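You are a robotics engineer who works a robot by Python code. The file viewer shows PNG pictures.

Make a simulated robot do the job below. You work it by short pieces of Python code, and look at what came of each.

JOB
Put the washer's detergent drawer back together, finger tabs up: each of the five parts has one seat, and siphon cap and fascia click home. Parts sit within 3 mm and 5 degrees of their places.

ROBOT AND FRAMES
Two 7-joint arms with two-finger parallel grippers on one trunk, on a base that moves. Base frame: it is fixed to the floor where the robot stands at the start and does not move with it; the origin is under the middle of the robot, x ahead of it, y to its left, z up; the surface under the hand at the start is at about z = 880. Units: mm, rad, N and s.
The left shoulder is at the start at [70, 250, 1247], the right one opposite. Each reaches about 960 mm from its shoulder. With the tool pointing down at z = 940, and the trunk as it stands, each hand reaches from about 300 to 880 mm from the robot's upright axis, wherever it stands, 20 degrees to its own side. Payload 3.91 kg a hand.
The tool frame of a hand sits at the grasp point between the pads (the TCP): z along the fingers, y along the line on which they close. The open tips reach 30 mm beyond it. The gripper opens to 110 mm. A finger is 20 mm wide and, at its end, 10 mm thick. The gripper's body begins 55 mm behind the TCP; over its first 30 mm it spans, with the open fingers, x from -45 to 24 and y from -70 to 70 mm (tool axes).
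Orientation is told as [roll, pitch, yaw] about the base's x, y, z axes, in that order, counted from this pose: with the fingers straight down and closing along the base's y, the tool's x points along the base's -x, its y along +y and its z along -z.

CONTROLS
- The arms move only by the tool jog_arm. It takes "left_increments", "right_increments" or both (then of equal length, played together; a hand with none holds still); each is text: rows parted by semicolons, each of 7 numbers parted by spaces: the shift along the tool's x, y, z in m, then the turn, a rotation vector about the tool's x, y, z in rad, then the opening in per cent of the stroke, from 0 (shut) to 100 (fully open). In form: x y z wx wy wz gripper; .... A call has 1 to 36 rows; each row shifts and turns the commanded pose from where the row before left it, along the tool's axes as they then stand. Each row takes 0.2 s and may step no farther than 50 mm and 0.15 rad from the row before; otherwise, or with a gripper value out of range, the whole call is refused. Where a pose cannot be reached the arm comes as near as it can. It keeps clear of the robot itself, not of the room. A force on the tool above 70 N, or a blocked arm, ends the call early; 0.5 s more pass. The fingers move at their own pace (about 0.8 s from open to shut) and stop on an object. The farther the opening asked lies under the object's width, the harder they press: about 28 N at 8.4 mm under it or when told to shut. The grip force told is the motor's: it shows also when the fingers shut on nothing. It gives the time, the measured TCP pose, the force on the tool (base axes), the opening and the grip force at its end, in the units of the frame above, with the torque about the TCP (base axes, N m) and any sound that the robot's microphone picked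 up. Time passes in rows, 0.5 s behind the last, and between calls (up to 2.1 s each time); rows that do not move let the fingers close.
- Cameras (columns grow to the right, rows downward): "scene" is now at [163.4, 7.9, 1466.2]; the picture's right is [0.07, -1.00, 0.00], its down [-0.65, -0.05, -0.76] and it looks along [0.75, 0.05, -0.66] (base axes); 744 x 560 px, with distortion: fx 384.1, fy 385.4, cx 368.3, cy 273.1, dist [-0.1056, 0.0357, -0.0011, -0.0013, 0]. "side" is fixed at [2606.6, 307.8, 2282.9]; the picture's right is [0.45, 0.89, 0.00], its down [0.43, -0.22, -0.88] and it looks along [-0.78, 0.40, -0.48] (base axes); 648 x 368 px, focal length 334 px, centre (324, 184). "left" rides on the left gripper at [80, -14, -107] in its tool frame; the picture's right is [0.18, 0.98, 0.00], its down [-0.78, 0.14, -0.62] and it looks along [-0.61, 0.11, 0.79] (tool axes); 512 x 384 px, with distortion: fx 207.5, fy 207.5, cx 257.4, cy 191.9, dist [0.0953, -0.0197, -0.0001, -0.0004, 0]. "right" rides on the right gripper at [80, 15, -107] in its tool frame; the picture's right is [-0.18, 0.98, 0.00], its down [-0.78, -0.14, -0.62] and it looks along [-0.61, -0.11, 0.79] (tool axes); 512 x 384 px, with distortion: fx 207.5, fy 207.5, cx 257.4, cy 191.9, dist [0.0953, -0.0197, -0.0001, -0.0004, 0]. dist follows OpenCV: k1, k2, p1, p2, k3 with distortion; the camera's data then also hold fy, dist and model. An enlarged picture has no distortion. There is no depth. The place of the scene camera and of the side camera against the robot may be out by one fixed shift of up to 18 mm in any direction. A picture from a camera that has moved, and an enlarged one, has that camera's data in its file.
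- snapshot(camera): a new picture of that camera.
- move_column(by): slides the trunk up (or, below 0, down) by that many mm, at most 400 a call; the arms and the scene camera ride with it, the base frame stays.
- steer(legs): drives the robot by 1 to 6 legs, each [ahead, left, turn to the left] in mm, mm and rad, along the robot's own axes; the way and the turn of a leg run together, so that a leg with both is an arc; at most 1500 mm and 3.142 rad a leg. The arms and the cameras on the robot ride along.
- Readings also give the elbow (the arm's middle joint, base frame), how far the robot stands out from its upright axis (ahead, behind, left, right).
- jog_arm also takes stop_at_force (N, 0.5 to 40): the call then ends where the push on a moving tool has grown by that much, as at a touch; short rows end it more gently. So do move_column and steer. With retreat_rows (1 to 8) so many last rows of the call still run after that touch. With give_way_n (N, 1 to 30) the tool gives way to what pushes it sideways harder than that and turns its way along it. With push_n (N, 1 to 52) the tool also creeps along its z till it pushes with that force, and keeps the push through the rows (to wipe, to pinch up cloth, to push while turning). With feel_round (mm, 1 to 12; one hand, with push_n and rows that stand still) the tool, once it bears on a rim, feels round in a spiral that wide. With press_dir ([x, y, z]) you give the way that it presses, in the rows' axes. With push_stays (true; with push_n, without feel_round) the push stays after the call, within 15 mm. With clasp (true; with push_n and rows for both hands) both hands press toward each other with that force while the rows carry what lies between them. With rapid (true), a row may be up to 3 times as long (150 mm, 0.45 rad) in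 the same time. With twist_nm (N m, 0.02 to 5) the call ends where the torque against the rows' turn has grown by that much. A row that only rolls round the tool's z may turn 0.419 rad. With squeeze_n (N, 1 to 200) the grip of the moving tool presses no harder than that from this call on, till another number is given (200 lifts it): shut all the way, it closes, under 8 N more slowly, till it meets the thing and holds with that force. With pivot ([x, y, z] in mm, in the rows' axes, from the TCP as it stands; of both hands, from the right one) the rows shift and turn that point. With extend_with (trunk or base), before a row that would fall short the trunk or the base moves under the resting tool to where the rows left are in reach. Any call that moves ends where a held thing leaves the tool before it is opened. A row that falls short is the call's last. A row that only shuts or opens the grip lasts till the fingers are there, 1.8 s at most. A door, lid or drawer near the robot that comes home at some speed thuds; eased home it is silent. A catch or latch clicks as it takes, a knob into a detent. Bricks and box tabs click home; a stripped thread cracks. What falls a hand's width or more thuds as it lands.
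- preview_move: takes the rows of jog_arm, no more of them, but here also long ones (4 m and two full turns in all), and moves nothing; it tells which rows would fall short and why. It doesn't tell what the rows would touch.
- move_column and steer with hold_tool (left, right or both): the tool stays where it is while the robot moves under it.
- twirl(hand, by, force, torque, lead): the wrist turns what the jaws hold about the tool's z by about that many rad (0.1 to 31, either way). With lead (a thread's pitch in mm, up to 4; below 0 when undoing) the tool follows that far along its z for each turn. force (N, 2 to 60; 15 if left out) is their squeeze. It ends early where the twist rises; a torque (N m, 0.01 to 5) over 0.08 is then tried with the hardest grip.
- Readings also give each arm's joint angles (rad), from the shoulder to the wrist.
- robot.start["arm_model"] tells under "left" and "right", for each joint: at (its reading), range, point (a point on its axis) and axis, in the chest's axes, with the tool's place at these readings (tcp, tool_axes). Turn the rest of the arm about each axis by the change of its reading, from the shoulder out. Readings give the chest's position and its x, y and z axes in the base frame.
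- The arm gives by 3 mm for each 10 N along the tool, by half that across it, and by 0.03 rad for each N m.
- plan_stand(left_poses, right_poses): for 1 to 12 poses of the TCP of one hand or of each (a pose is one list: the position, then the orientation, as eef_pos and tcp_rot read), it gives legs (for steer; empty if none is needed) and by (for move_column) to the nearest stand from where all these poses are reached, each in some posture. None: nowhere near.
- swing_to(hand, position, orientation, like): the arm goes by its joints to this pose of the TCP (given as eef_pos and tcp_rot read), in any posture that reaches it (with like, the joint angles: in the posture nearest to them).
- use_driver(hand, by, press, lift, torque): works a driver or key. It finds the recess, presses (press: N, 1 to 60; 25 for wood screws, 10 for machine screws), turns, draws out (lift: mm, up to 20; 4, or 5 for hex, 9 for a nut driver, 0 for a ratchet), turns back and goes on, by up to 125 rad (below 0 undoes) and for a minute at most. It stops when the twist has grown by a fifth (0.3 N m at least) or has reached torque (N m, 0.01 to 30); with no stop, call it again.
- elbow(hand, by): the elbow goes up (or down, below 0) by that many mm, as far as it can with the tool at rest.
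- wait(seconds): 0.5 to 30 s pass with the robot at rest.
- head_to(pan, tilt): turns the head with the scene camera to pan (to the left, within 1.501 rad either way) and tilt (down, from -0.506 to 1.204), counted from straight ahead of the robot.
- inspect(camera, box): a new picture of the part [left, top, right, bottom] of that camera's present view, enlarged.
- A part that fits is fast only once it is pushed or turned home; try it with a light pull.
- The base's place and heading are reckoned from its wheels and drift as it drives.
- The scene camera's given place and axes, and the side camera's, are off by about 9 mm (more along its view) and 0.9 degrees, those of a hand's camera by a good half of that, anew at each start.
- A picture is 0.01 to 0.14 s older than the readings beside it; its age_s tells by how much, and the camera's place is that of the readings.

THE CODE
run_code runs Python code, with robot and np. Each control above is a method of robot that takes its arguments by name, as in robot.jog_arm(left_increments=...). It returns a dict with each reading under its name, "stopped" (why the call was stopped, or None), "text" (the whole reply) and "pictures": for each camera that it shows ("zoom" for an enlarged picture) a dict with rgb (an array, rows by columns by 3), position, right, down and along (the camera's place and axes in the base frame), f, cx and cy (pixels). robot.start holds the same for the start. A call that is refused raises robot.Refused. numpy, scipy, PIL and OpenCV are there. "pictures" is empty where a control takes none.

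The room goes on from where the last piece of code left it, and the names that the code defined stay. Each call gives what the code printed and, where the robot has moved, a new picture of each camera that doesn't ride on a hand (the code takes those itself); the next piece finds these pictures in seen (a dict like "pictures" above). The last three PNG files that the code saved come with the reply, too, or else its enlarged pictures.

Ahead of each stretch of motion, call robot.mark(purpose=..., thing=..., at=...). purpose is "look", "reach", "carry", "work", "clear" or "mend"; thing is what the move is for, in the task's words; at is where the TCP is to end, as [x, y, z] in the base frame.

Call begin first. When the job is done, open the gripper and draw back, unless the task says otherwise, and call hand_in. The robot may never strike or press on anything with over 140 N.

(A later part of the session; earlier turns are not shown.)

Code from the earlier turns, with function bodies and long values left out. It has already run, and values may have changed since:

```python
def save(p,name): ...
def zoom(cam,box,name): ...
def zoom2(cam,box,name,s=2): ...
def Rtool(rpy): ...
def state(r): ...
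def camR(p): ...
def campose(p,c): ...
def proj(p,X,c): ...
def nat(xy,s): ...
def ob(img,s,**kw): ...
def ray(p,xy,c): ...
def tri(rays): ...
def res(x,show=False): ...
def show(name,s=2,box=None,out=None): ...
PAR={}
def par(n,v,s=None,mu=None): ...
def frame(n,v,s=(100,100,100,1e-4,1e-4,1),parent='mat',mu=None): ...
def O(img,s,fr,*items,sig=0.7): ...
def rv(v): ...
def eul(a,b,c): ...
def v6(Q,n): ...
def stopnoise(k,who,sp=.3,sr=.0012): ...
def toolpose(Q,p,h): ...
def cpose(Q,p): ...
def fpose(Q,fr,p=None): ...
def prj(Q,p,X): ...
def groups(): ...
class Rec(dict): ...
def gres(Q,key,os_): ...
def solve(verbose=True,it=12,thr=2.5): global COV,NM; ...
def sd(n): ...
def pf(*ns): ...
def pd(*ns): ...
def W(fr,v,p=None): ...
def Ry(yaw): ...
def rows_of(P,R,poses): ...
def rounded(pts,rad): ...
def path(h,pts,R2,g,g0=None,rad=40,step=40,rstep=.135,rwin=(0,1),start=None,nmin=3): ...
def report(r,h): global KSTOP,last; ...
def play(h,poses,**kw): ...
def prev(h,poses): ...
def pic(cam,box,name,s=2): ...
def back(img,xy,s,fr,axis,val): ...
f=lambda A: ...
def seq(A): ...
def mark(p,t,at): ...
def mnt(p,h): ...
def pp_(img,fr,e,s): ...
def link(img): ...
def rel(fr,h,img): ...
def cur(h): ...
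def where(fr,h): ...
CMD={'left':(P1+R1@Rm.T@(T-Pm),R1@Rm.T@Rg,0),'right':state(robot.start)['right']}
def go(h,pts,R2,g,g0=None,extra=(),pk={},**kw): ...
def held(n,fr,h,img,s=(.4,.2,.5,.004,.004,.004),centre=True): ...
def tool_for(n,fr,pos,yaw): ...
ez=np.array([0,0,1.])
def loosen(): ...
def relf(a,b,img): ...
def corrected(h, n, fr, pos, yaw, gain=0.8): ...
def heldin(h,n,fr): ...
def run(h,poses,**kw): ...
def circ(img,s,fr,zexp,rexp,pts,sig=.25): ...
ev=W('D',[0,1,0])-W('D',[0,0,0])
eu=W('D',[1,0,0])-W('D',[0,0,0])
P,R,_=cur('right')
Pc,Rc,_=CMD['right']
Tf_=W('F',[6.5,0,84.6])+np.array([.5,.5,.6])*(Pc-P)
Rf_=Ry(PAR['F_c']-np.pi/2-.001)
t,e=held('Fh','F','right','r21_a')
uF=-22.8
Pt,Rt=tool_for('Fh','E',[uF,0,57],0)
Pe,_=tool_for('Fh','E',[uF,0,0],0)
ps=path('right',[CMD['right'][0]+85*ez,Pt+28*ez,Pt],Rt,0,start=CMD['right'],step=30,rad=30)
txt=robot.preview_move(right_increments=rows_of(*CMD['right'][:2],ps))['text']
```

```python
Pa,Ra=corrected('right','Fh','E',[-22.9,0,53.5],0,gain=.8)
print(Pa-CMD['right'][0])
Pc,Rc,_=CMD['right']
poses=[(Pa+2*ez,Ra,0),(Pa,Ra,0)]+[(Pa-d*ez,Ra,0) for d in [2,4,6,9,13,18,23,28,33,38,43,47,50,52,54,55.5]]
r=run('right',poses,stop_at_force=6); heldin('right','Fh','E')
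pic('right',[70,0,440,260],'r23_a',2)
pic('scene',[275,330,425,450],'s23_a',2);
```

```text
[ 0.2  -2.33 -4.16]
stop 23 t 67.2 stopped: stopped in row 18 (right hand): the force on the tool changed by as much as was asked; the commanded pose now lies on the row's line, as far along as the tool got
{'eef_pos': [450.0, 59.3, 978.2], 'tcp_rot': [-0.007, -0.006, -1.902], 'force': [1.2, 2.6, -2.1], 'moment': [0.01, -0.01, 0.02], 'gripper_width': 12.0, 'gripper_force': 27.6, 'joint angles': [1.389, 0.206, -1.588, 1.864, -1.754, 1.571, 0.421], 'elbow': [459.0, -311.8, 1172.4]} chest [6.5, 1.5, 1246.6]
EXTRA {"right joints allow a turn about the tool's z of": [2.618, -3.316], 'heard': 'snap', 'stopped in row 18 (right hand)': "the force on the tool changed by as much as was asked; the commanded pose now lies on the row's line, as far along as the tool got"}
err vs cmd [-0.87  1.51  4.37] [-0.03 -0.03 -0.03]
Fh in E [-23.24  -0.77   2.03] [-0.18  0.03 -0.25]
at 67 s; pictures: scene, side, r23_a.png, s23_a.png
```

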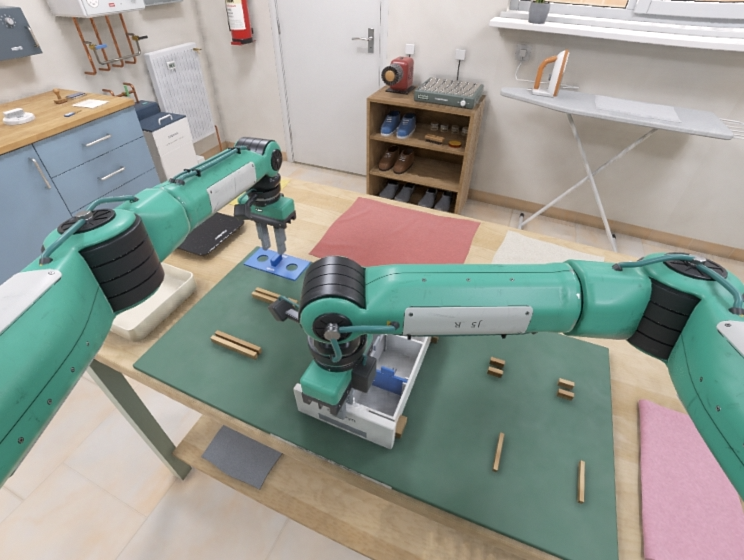

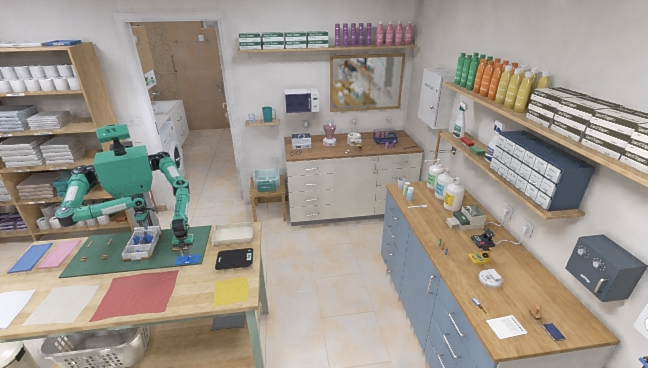

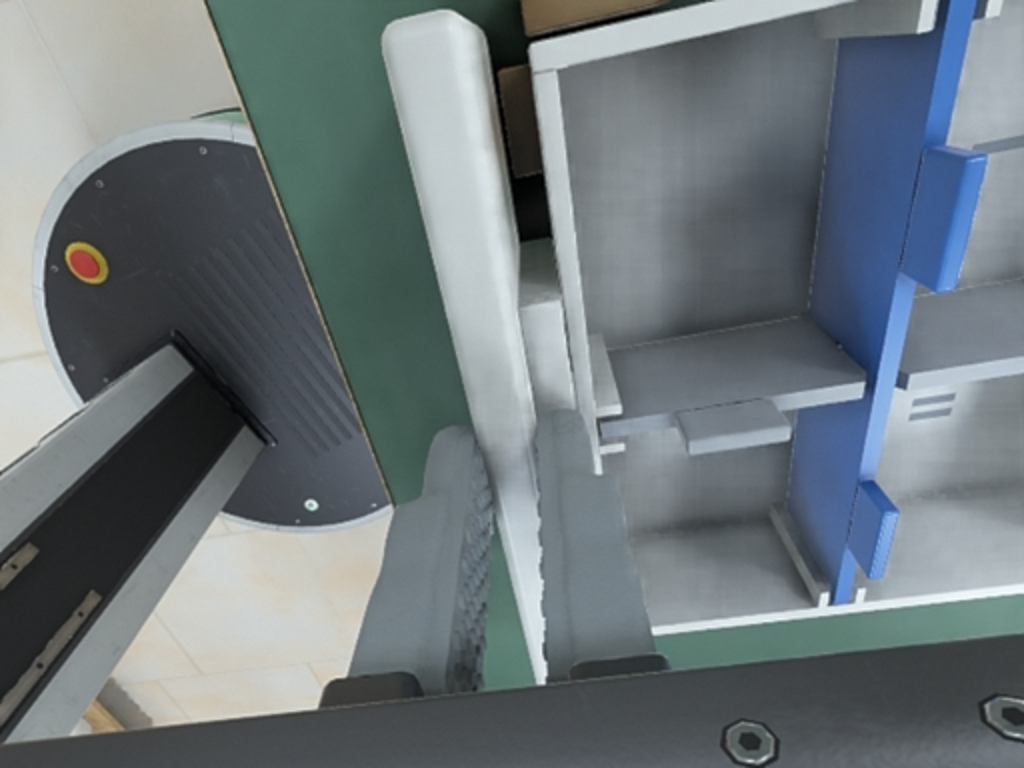

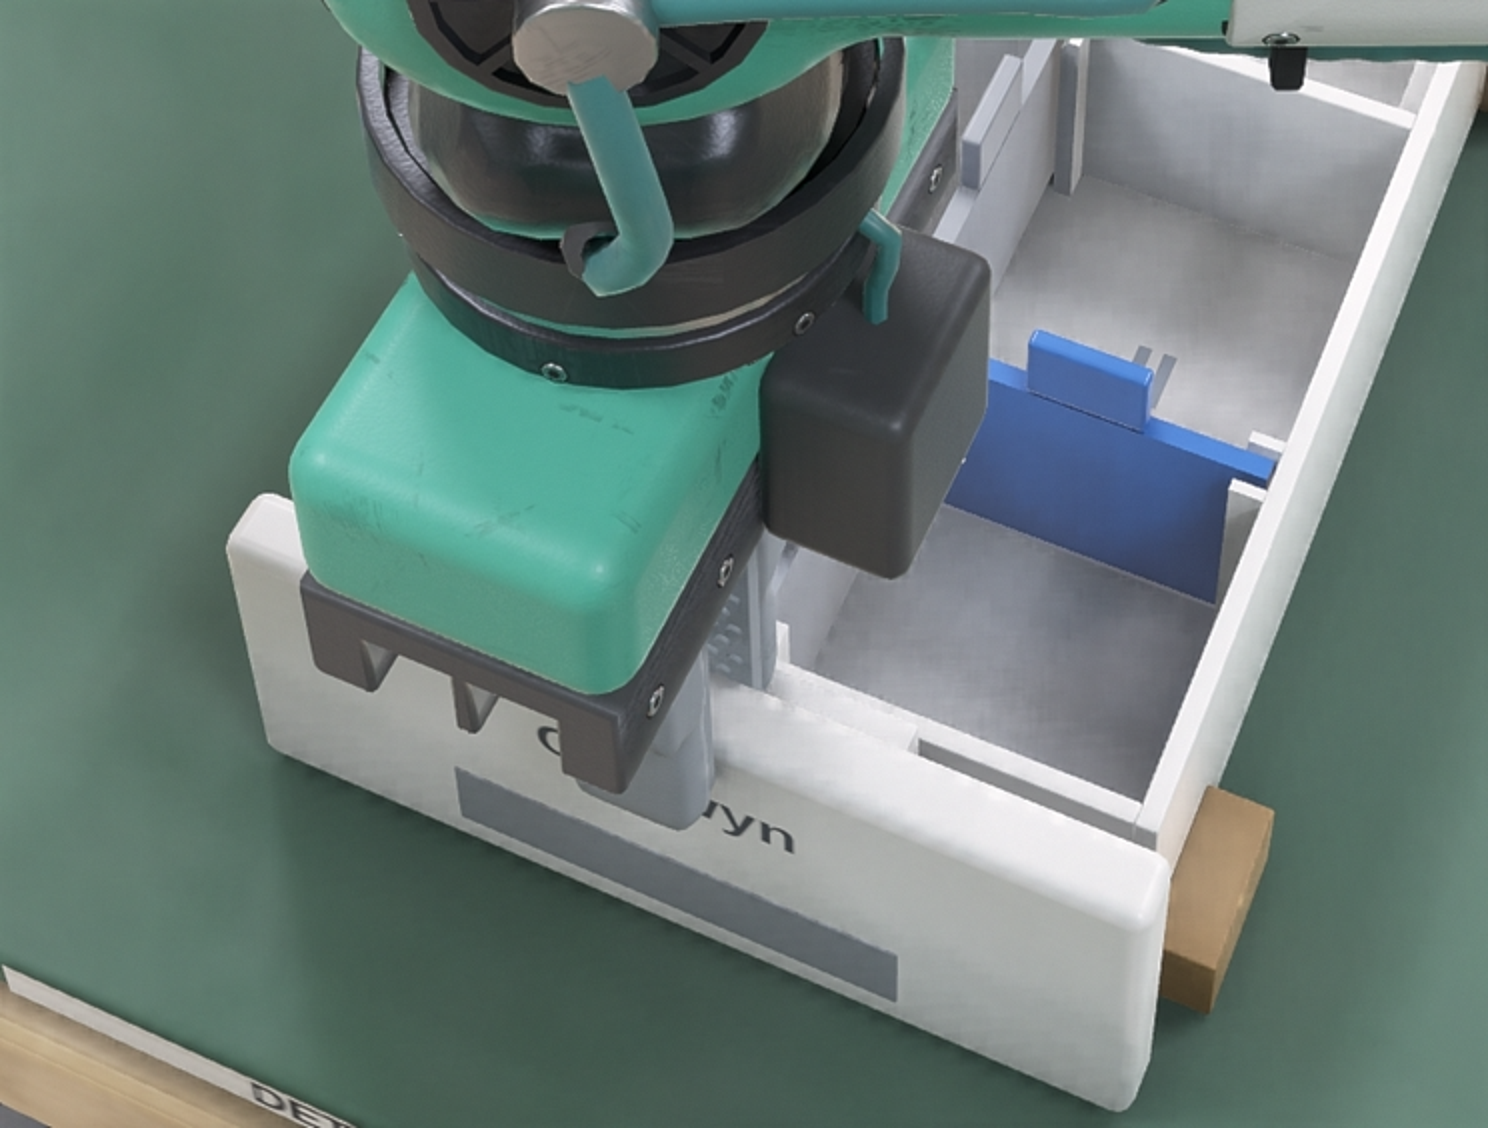

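```python
P,R,_=CMD['right']; P=P+.8*ev+.2*eu; Pn=P.copy()
mark('work','fascia',P-1*ez)
r=run('right',[(P-d*ez,R,0) for d in [2,4,6,7,7,7]],stop_at_force=22); heldin('right','Fh','E')
pic('scene',[275,330,425,450],'s24_a',0)
z_=CMD['right'][0][2]; top=Pn[2]+1.2
r=run('right',[(np.r_[Pn[:2],z_+(top-z_)*f_],R,0) for f_ in [.45,.8,1,1,1]]); heldin('right','Fh','E')
pic('right',[70,0,440,260],'r25_a',2)
pic('scene',[275,330,425,450],'s25_a',2);
```

```text
stop 24 t 68.7 stopped: None
{'eef_pos': [450.0, 59.3, 978.2], 'tcp_rot': [-0.007, -0.006, -1.902], 'force': [-1.1, -0.4, 17.5], 'mean force': [-0.34, -0.21, 16.8], 'moment': [-0.09, 0.06, -0.02], 'gripper_width': 12.0, 'gripper_force': 28.1, 'joint angles': [1.388, 0.204, -1.59, 1.857, -1.754, 1.569, 0.417], 'elbow': [458.2, -311.4, 1175.4]} chest [4.8, 0.6, 1246.2]
EXTRA {'left_mean force': [-0.05, -0.25, 0.0], 'right_mean force': [-0.34, -0.21, 16.8], "right joints allow a turn about the tool's z of": [2.793, -3.316]}
err vs cmd [-1.32  0.82  7.  ] [-0.03 -0.03 -0.03]
Fh in E [-23.24  -0.77   2.03] [-0.18  0.03 -0.25]
stop 25 t 69.7 stopped: None
{'eef_pos': [450.1, 59.3, 978.4], 'tcp_rot': [-0.007, -0.006, -1.902], 'force': [-0.4, 0.9, -3.4], 'mean force': [-0.88, 1.68, -2.68], 'moment': [0.03, -0.06, -0.02], 'gripper_width': 12.0, 'gripper_force': 28.1, 'joint angles': [1.389, 0.206, -1.588, 1.862, -1.752, 1.571, 0.421], 'elbow': [458.2, -312.0, 1174.7]} chest [5.3, 1.1, 1246.3]
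EXTRA {'left_mean force': [0.22, 0.4, -0.05], 'right_mean force': [-0.88, 1.68, -2.68], "right joints allow a turn about the tool's z of": [2.618, -3.316]}
err vs cmd [-1.22  0.82 -1.  ] [-0.03 -0.03 -0.03]
Fh in E [-23.14  -0.74   2.23] [-0.18  0.03 -0.25]
at 70 s; pictures: scene, side, r25_a.png, s25_a.png
```

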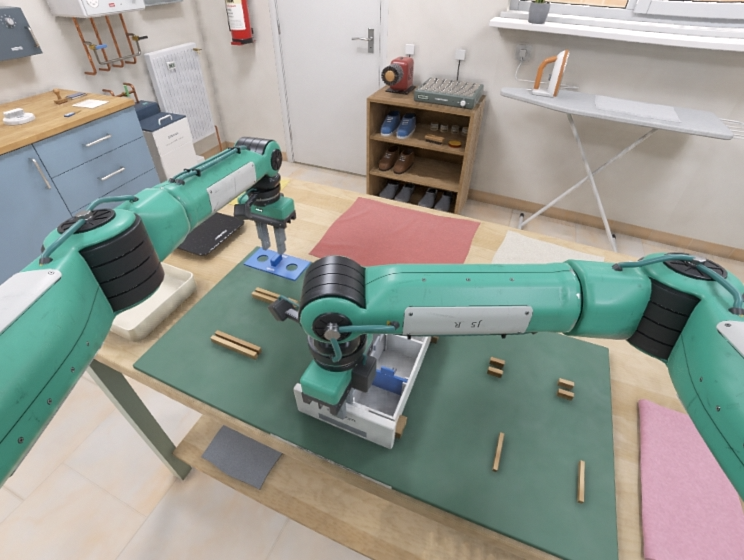

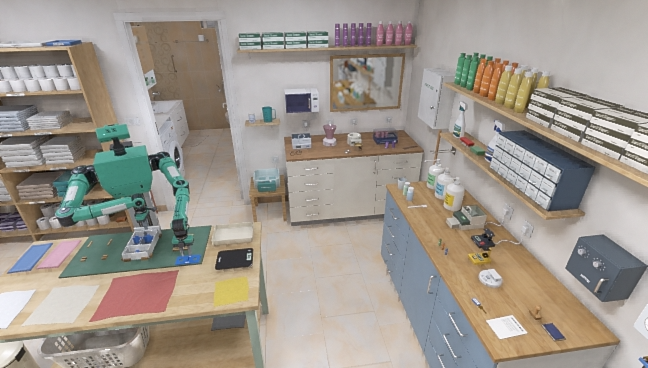

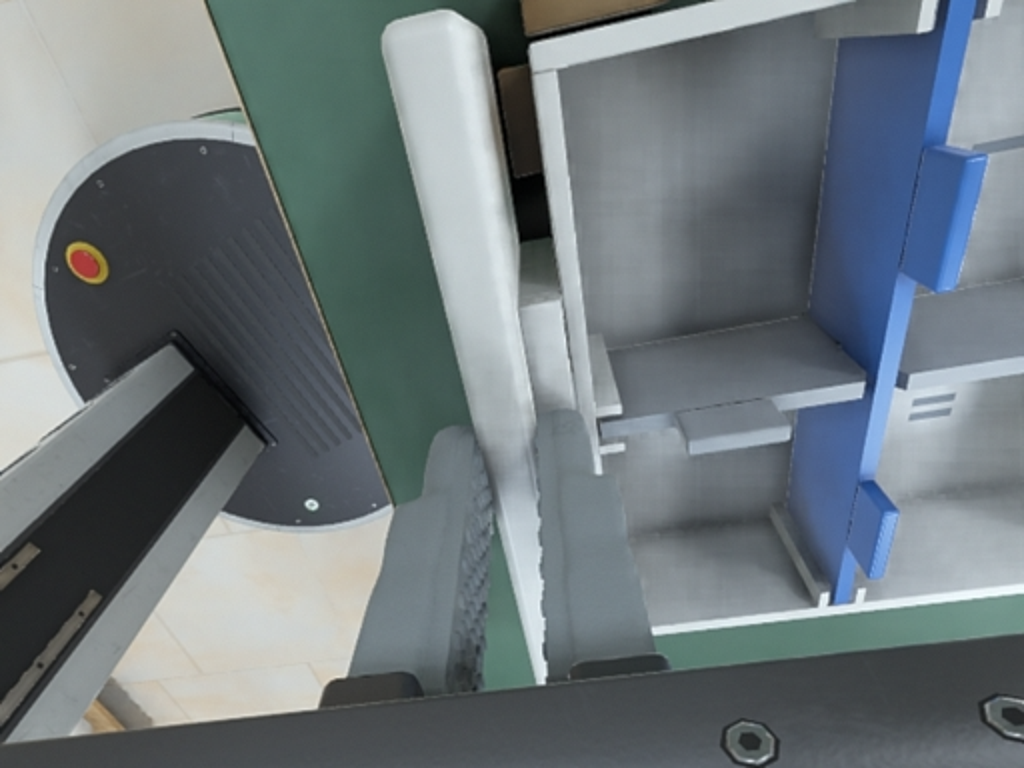

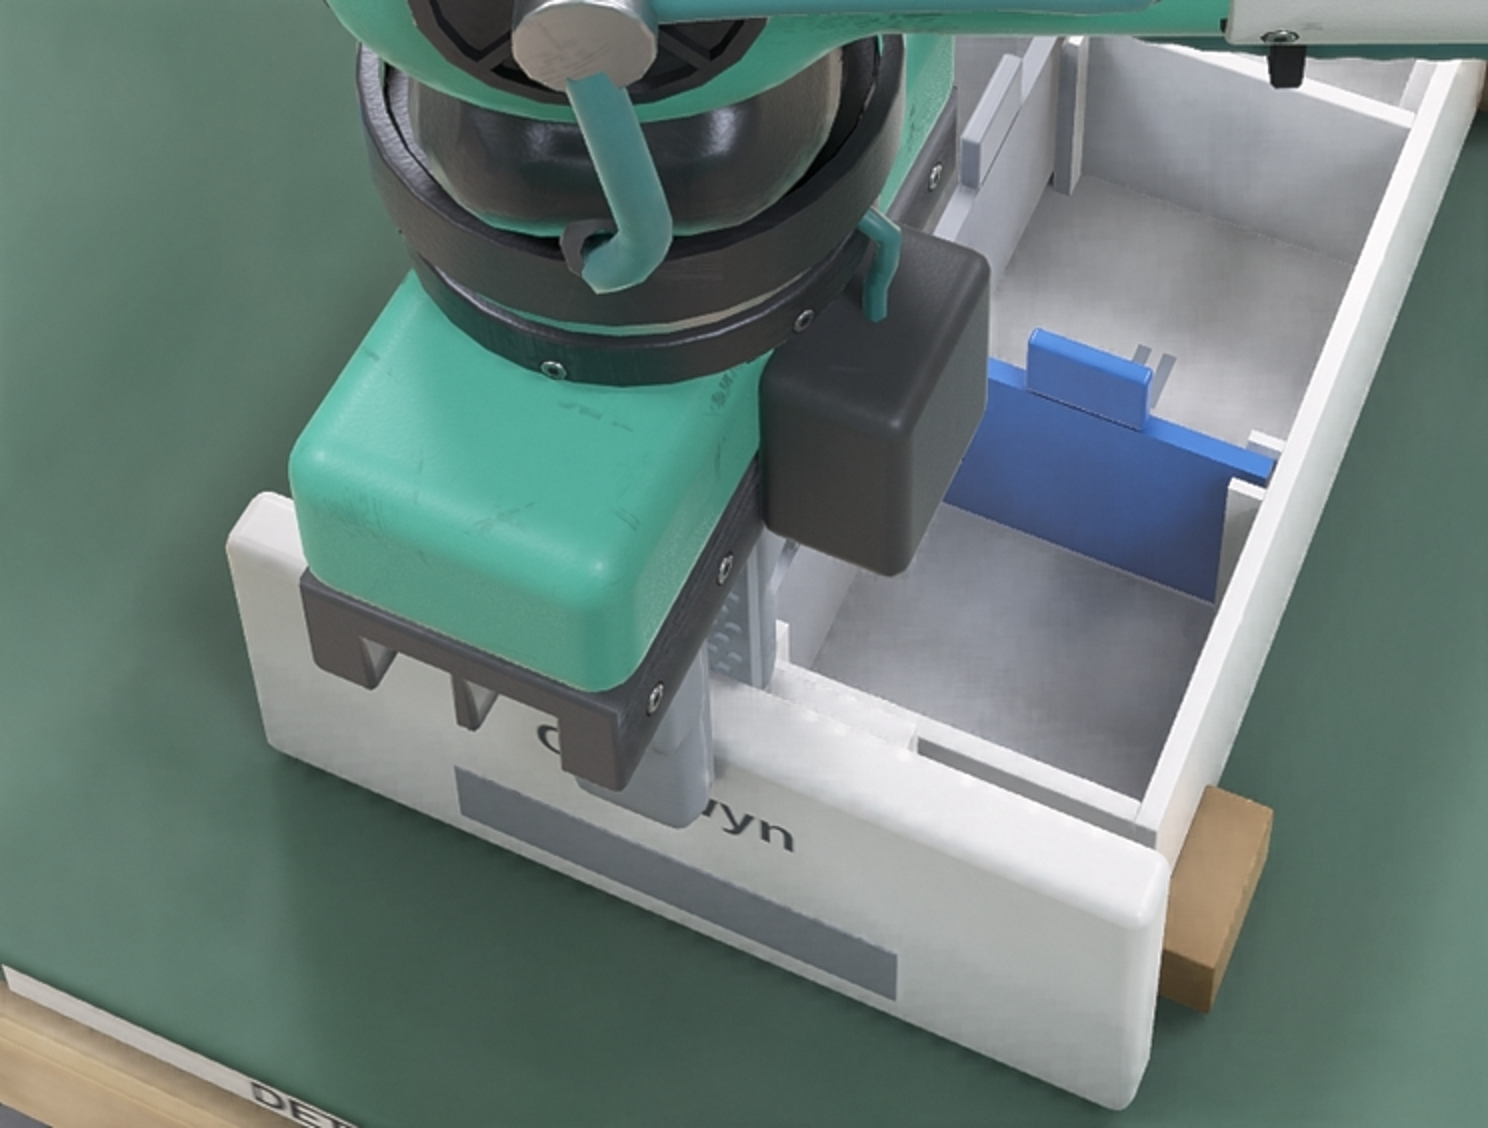

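```python
P,R,_=CMD['right']; P=P-1*ez
Ph=np.array([450,-200,1080.])
mark('clear','fascia',Ph)
run('right',[(P,R,0),(P,R,32)]+path('right',[P+65*ez,Ph],R,60,g0=32,start=(P,R,32),step=36,rad=30))
where('M','left')
p=pic('left',[90,0,430,250],'l26_a',3)
pic('scene',[285,285,445,450],'s26_b',2);
```

```text
stop 26 t 74.3 stopped: None
{'eef_pos': [450.1, -199.2, 1080.0], 'tcp_rot': [-0.007, -0.004, -1.902], 'force': [0.6, 0.3, 0.2], 'moment': [0.01, -0.03, 0.01], 'gripper_width': 60.1, 'gripper_force': 0.2, 'joint angles': [1.501, 0.897, -1.414, 2.222, -1.541, 1.681, 0.084], 'elbow': [337.5, -550.1, 1231.6]} chest [5.8, -0.2, 1246.7]
EXTRA {"right joints allow a turn about the tool's z of": [2.793, -2.967]}
err vs cmd [0.1 0.8 0. ] [ 0.08 -0.07 -0.03]
tool in M [ 0.57 -1.68 69.44] [-0.   -0.06 -0.28]
at 74 s; pictures: scene, side, l26_a.png, s26_b.png
```

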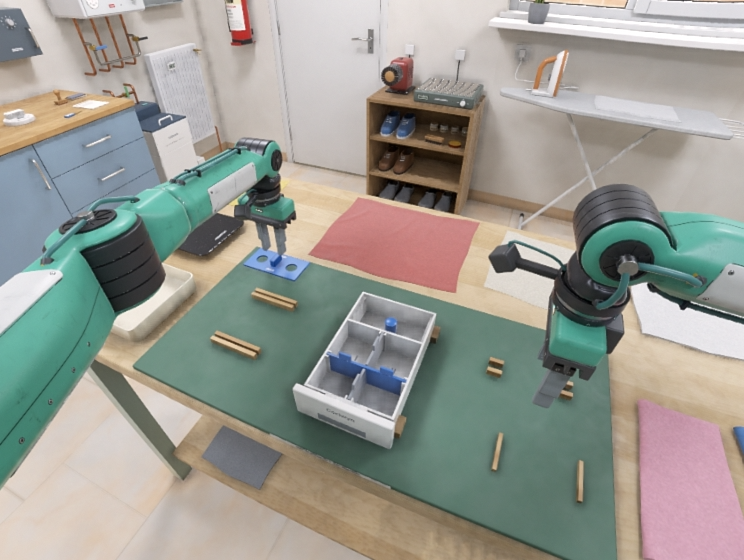

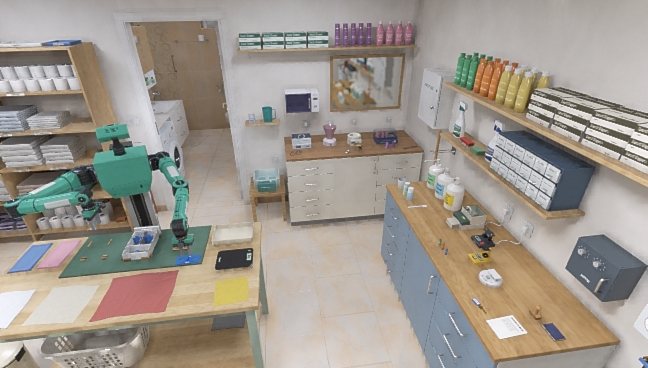

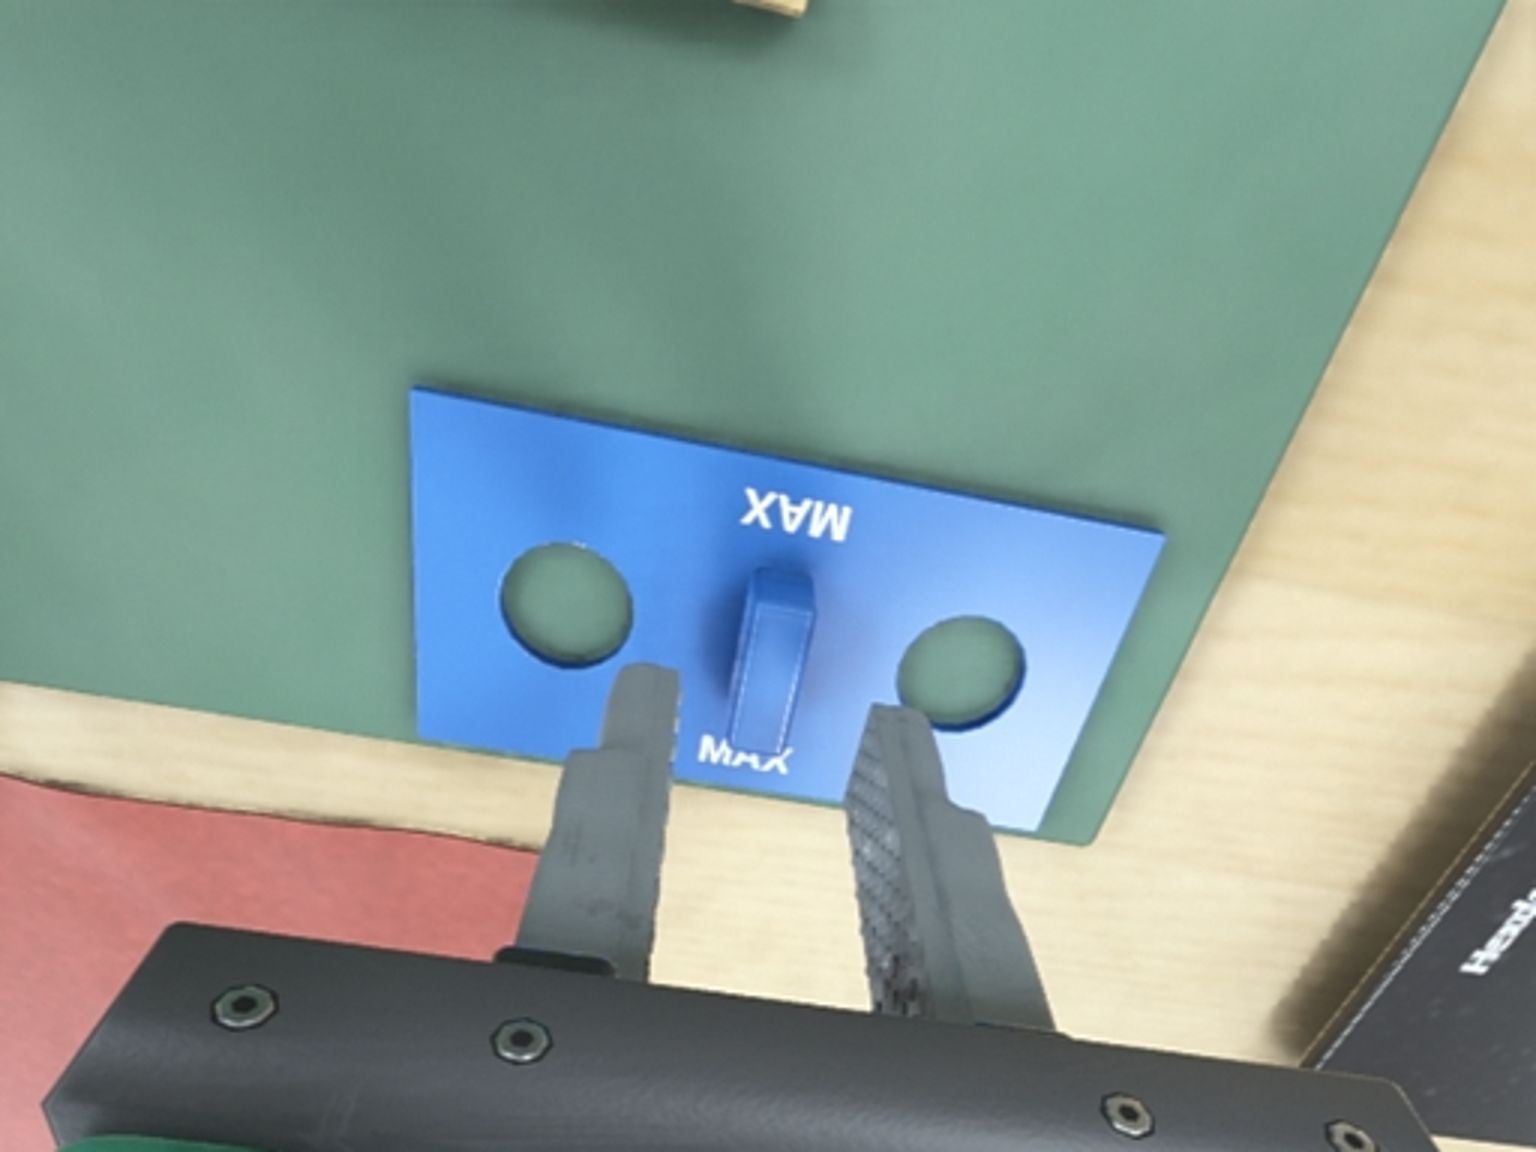

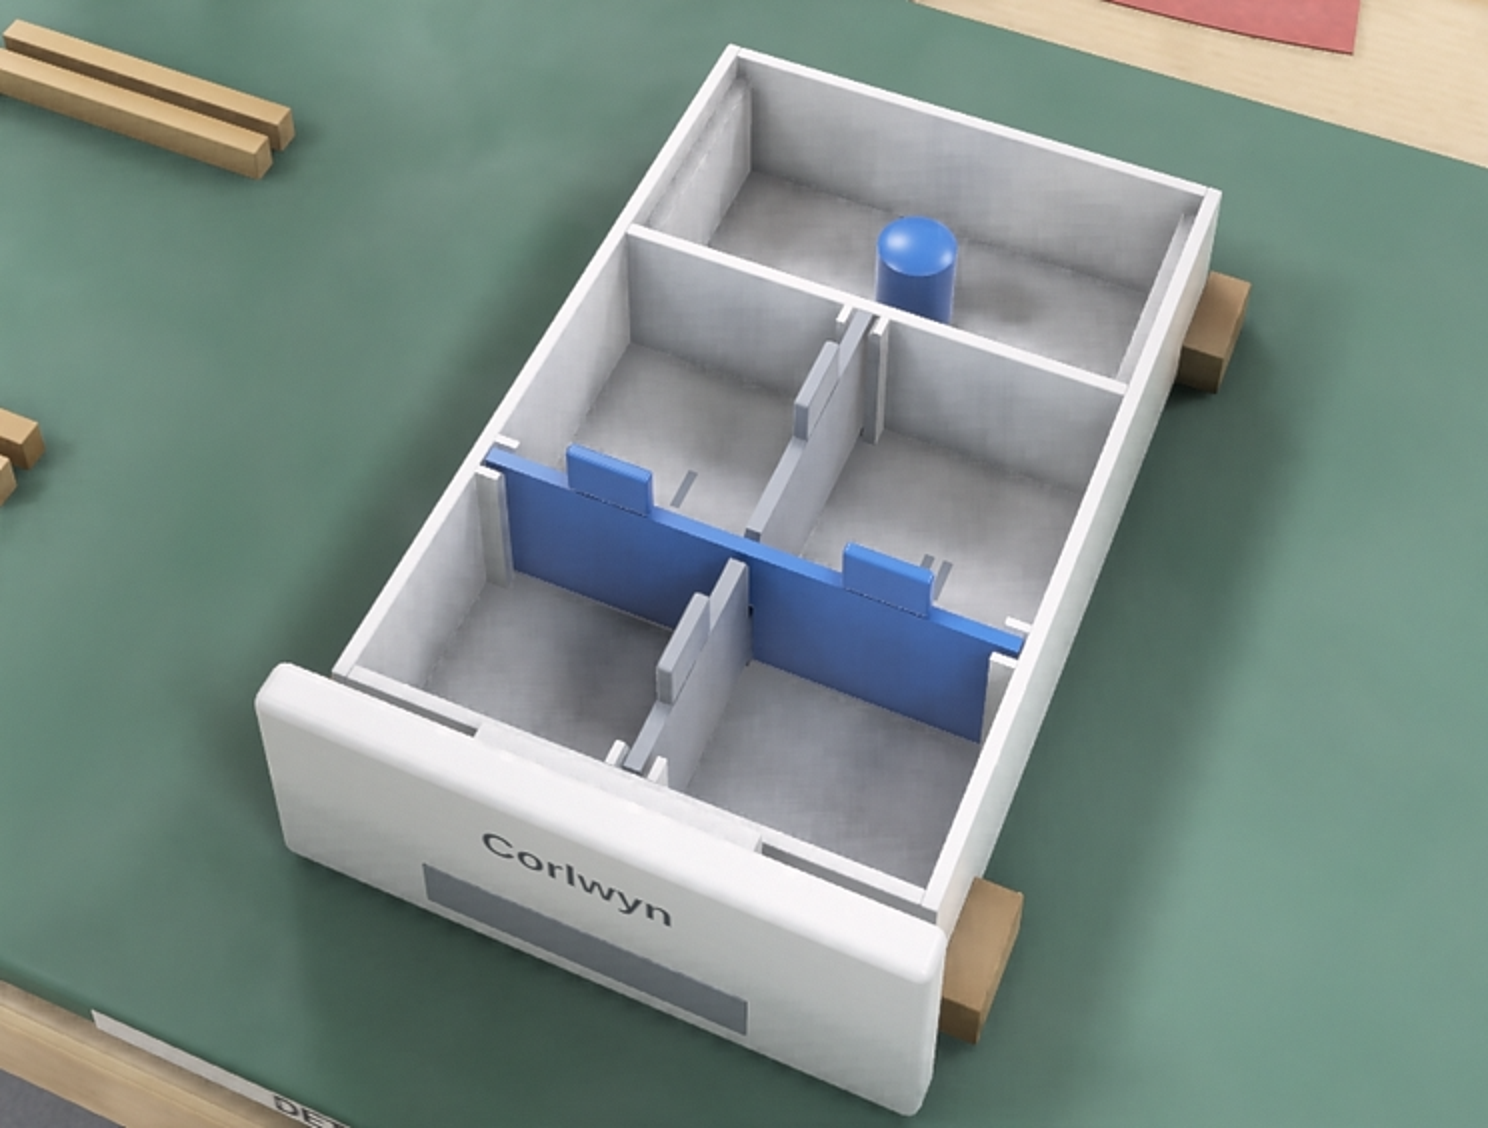

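```python
link('l26_a');link('s26_b');loosen()
frame('J',v6(PAR,'E'),(1,1,.01,1e-4,1e-4,.006))
O('s26_b',2,'J','t,W-t,H',(354,666),'t,-W+t,H',(924,893),'L,-W,H',(1222,193),'L,W,H',(731,44),'Lm,-W+t,H',(1123,396),'Lm,W-t,H',(627,233),'Iu,Iv,zf',(684,489))
O('l26_a',3,'M','-md,-mw,mt',(409,391),'-md,mw,mt',(1165,536),'md,mw,mt',(1037,831),'md,-mw,mt',(418,737),sig=.5)
solve(thr=3.5); pf('J','M','ntleft26'); where('M','left')
P,R,_=cur('left'); Pc,Rc,_=CMD['left']; print(Pc-P)
Tm=W('M',[0,0,36.5])+.7*(Pc-P); Rm=Ry(PAR['M_c']+.003)
mark('reach','MAX plate',Tm)
go('left',[Tm],Rm,28,g0=32,pk=dict(step=14),extra=[(Tm,Rm,28),(Tm,Rm,0)]); where('M','left')
pic('left',[90,0,430,250],'l27_a',3)
pic('scene',[220,200,340,300],'s27_a',2);
```

```text
rms 0.6058594112748432
  out ('s_front', 'D') Tf+Tc,-Tw+Tc,Tt [ 2.78 -1.32]
  out ('r22_a', 'E') 0,W,H [1.97 0.47]
J [464.9   53.36   0.  ] [  0.     0.   -18.81] +- [0.57 0.53 0.01] [0.01 0.01 0.08]
M [830.75 260.96  -0.  ] [  0.    -0.   -18.66] +- [0.22 0.18 0.01] [0.01 0.01 0.06]
ntleft26 [0.18 1.12 0.28] [-0.07 -0.02  0.03] +- [0.22 0.2  0.27] [0.06 0.06 0.06]
tool in M [ 0.33 -0.56 69.79] [-0.06 -0.1  -0.27]
[0.2  0.91 1.51]
stop 27 t 76.1 stopped: None
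{'eef_pos': [831.1, 261.3, 927.3], 'tcp_rot': [-0.001, 0.005, -0.33], 'force': [-0.7, 0.0, -0.3], 'mean force': [0.27, 0.18, -0.14], 'moment': [0.01, 0.04, -0.02], 'gripper_width': 10.9, 'gripper_force': 27.6, 'joint angles': [1.389, 0.155, -1.45, 0.295, 1.431, -1.424, -0.192], 'elbow': [461.9, 291.5, 1177.2]} chest [5.8, -0.2, 1246.7]
EXTRA {'left_mean force': [0.27, 0.18, -0.14], 'right_mean force': [0.25, 0.04, -0.22], "left joints allow a turn about the tool's z of": [2.793, -3.142]}
err vs cmd [ 0.21 -0.29 -1.65] [ 0.04  0.29 -0.42]
tool in M [ 0.22  0.44 35.91] [-0.06  0.29 -0.24]
at 76 s; pictures: scene, side, l27_a.png, s27_a.png
```

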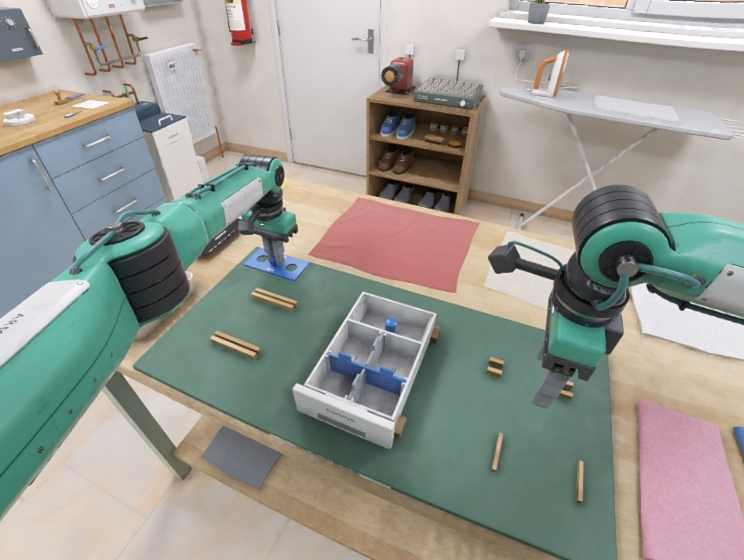

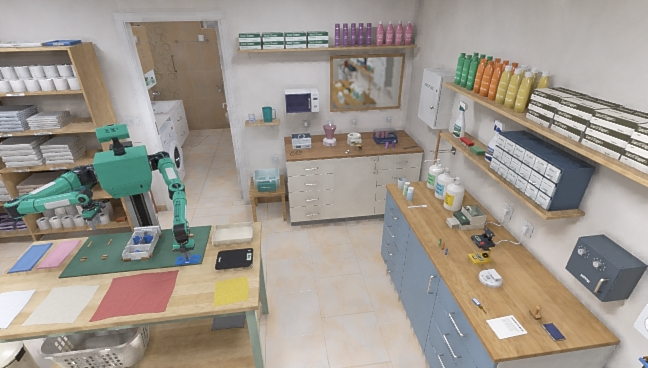

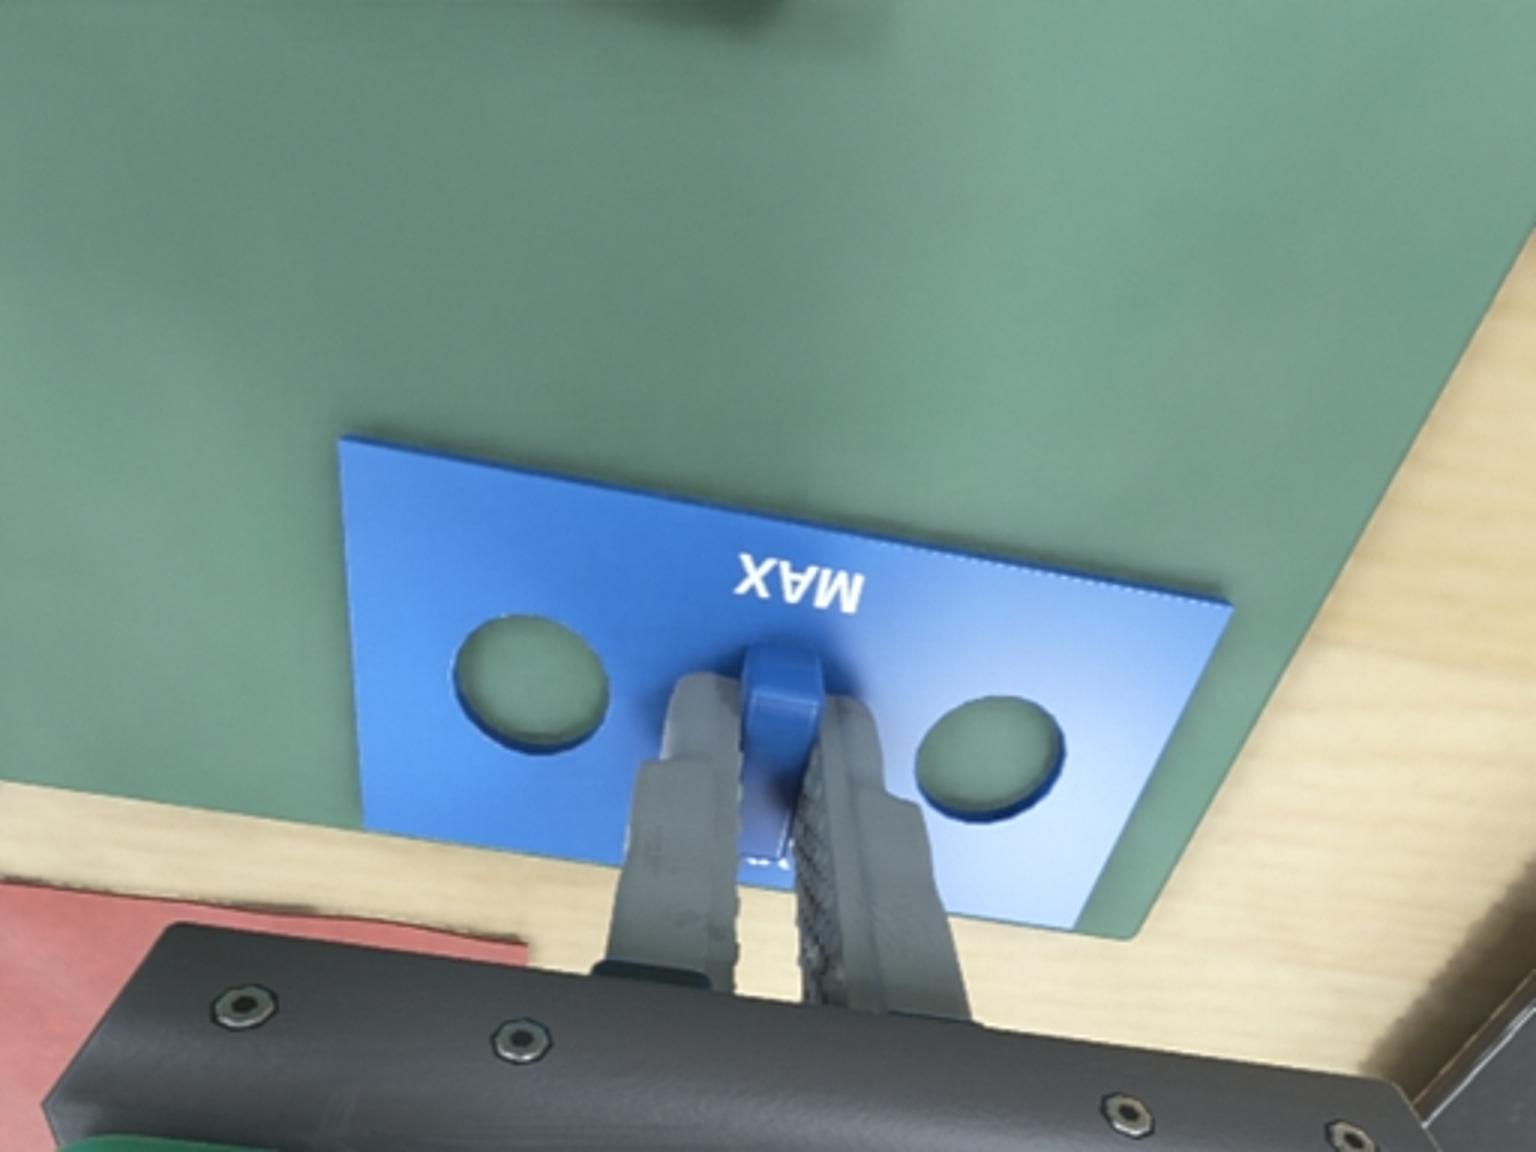

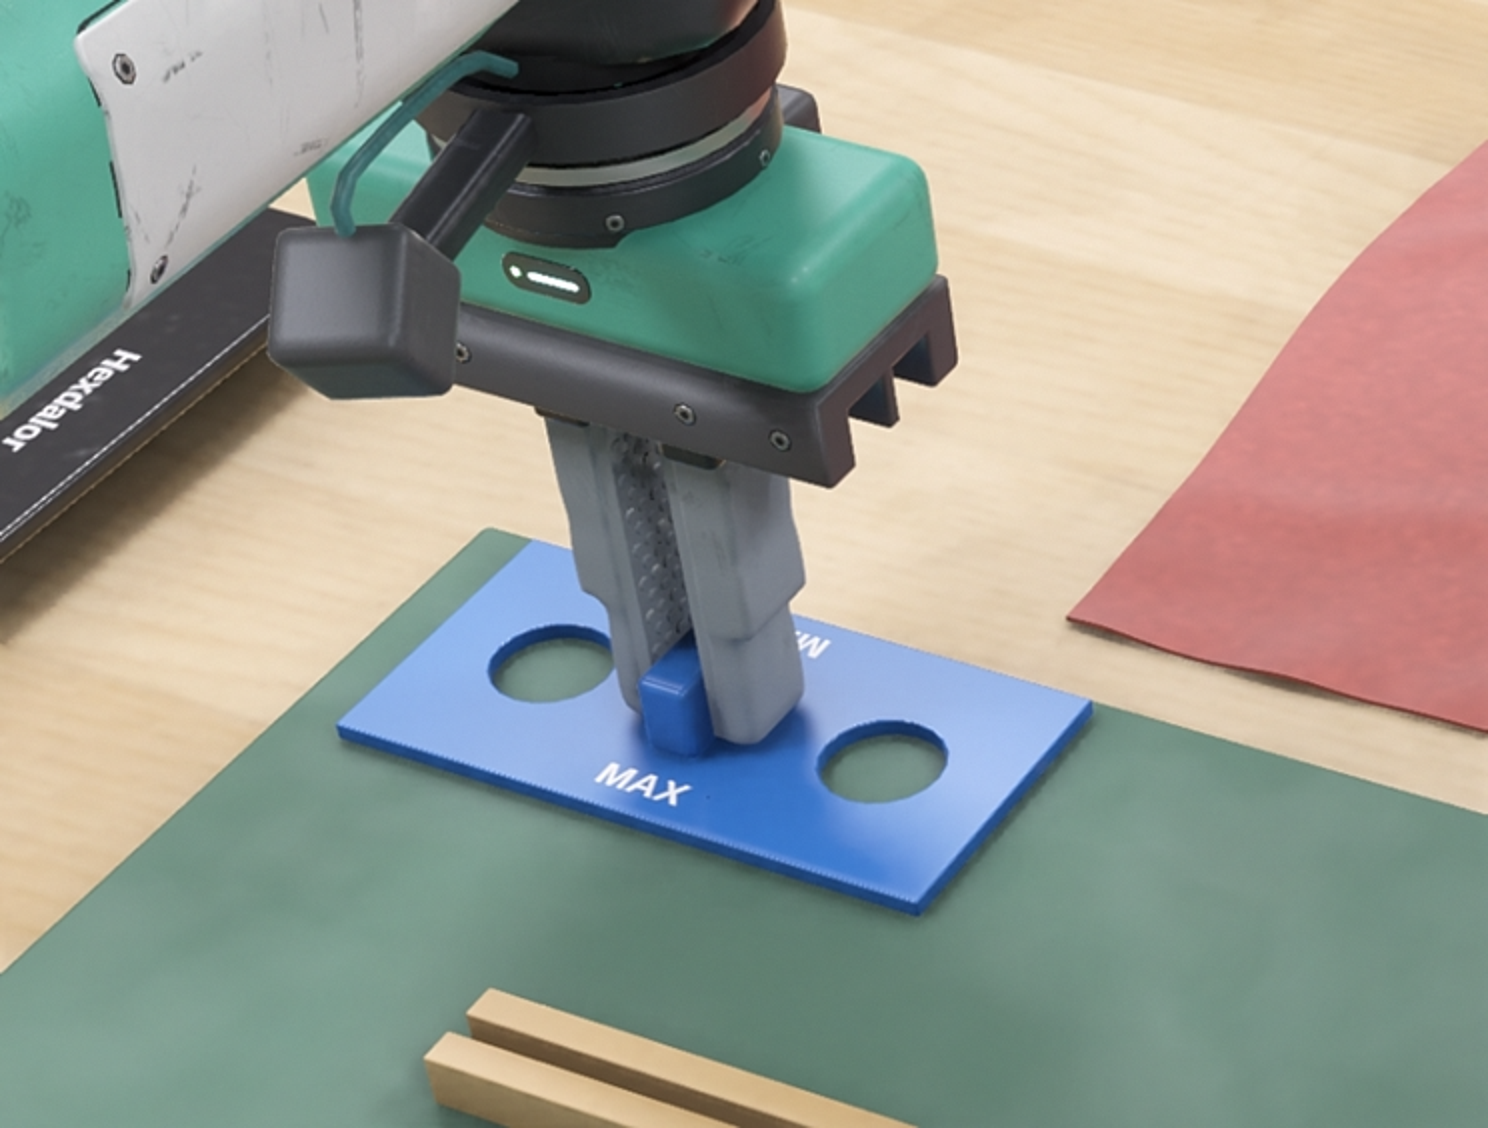

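```python
link('l27_a');link('s27_a');loosen()
t,e=held('Mh','M','left','l27_a')
frame('Mh',[t[0],0,t[2],np.pi,e[1],np.pi],(.6,.3,.5,.004,.004,.005),parent='left')
O('l27_a',3,'Mh','-md,-mw,mt',(338,441),'-md,mw,mt',(1233,606),'md,mw,mt',(1074,929),'md,-mw,mt',(364,828),sig=.5)
O('s27_a',2,'Mh','-md,mw,mt',(336,724),'-md,-mw,mt',(918,903),'md,-mw,mt',(1092,700),'md,mw,mt',(533,540))
O('s27_a',2,'left','sx,s1,sz',(461,353),'sx,-s1,sz',(685,414),'sx,-s2,sz',(780,440))
solve(thr=4); pf('Mh')
um=(PAR['Lm']+PAR['L'])/2
Pt,Rt=tool_for('Mh','J',[um,.8,55],0); Pe,_=tool_for('Mh','J',[um,0,40],0)
mark('carry','MAX plate',Pe)
go('left',[CMD['left'][0]+np.array([-12,-10,80]),Pt+25*ez,Pt],Rt,0,pk=dict(step=30,rad=35))
heldin('left','Mh','J')
pic('left',[90,0,430,250],'l28_a',3)
pic('scene',[330,265,455,360],'s28_a',2);
```

```text
[ 0.04 -0.4  35.91] [-179.94    0.29  179.76]
rms 0.6000127177938972
Mh [ 0.7  -0.08 35.93] [180.07   0.29 179.71] +- [0.17 0.13 0.29] [0.13 0.17 0.1 ]
stop 28 t 80.6 stopped: None
{'eef_pos': [644.7, -8.7, 980.6], 'tcp_rot': [0.001, 0.004, -0.34], 'force': [-0.4, -0.8, 0.1], 'moment': [-0.01, 0.0, 0.0], 'gripper_width': 10.9, 'gripper_force': 27.6, 'joint angles': [1.393, 0.215, -1.496, 1.335, 1.391, -1.567, 0.777], 'elbow': [458.0, 310.6, 1176.9]} chest [5.2, -1.4, 1246.3]
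EXTRA {"left joints allow a turn about the tool's z of": [3.665, -2.269]}
err vs cmd [ 0.09 -1.83 -1.68] [ 0.1  -0.1  -0.38]
Mh in J [189.37  -0.82  53.32] [ 0.12 -0.07 -0.38]
at 81 s; pictures: scene, side, l28_a.png, s28_a.png
```

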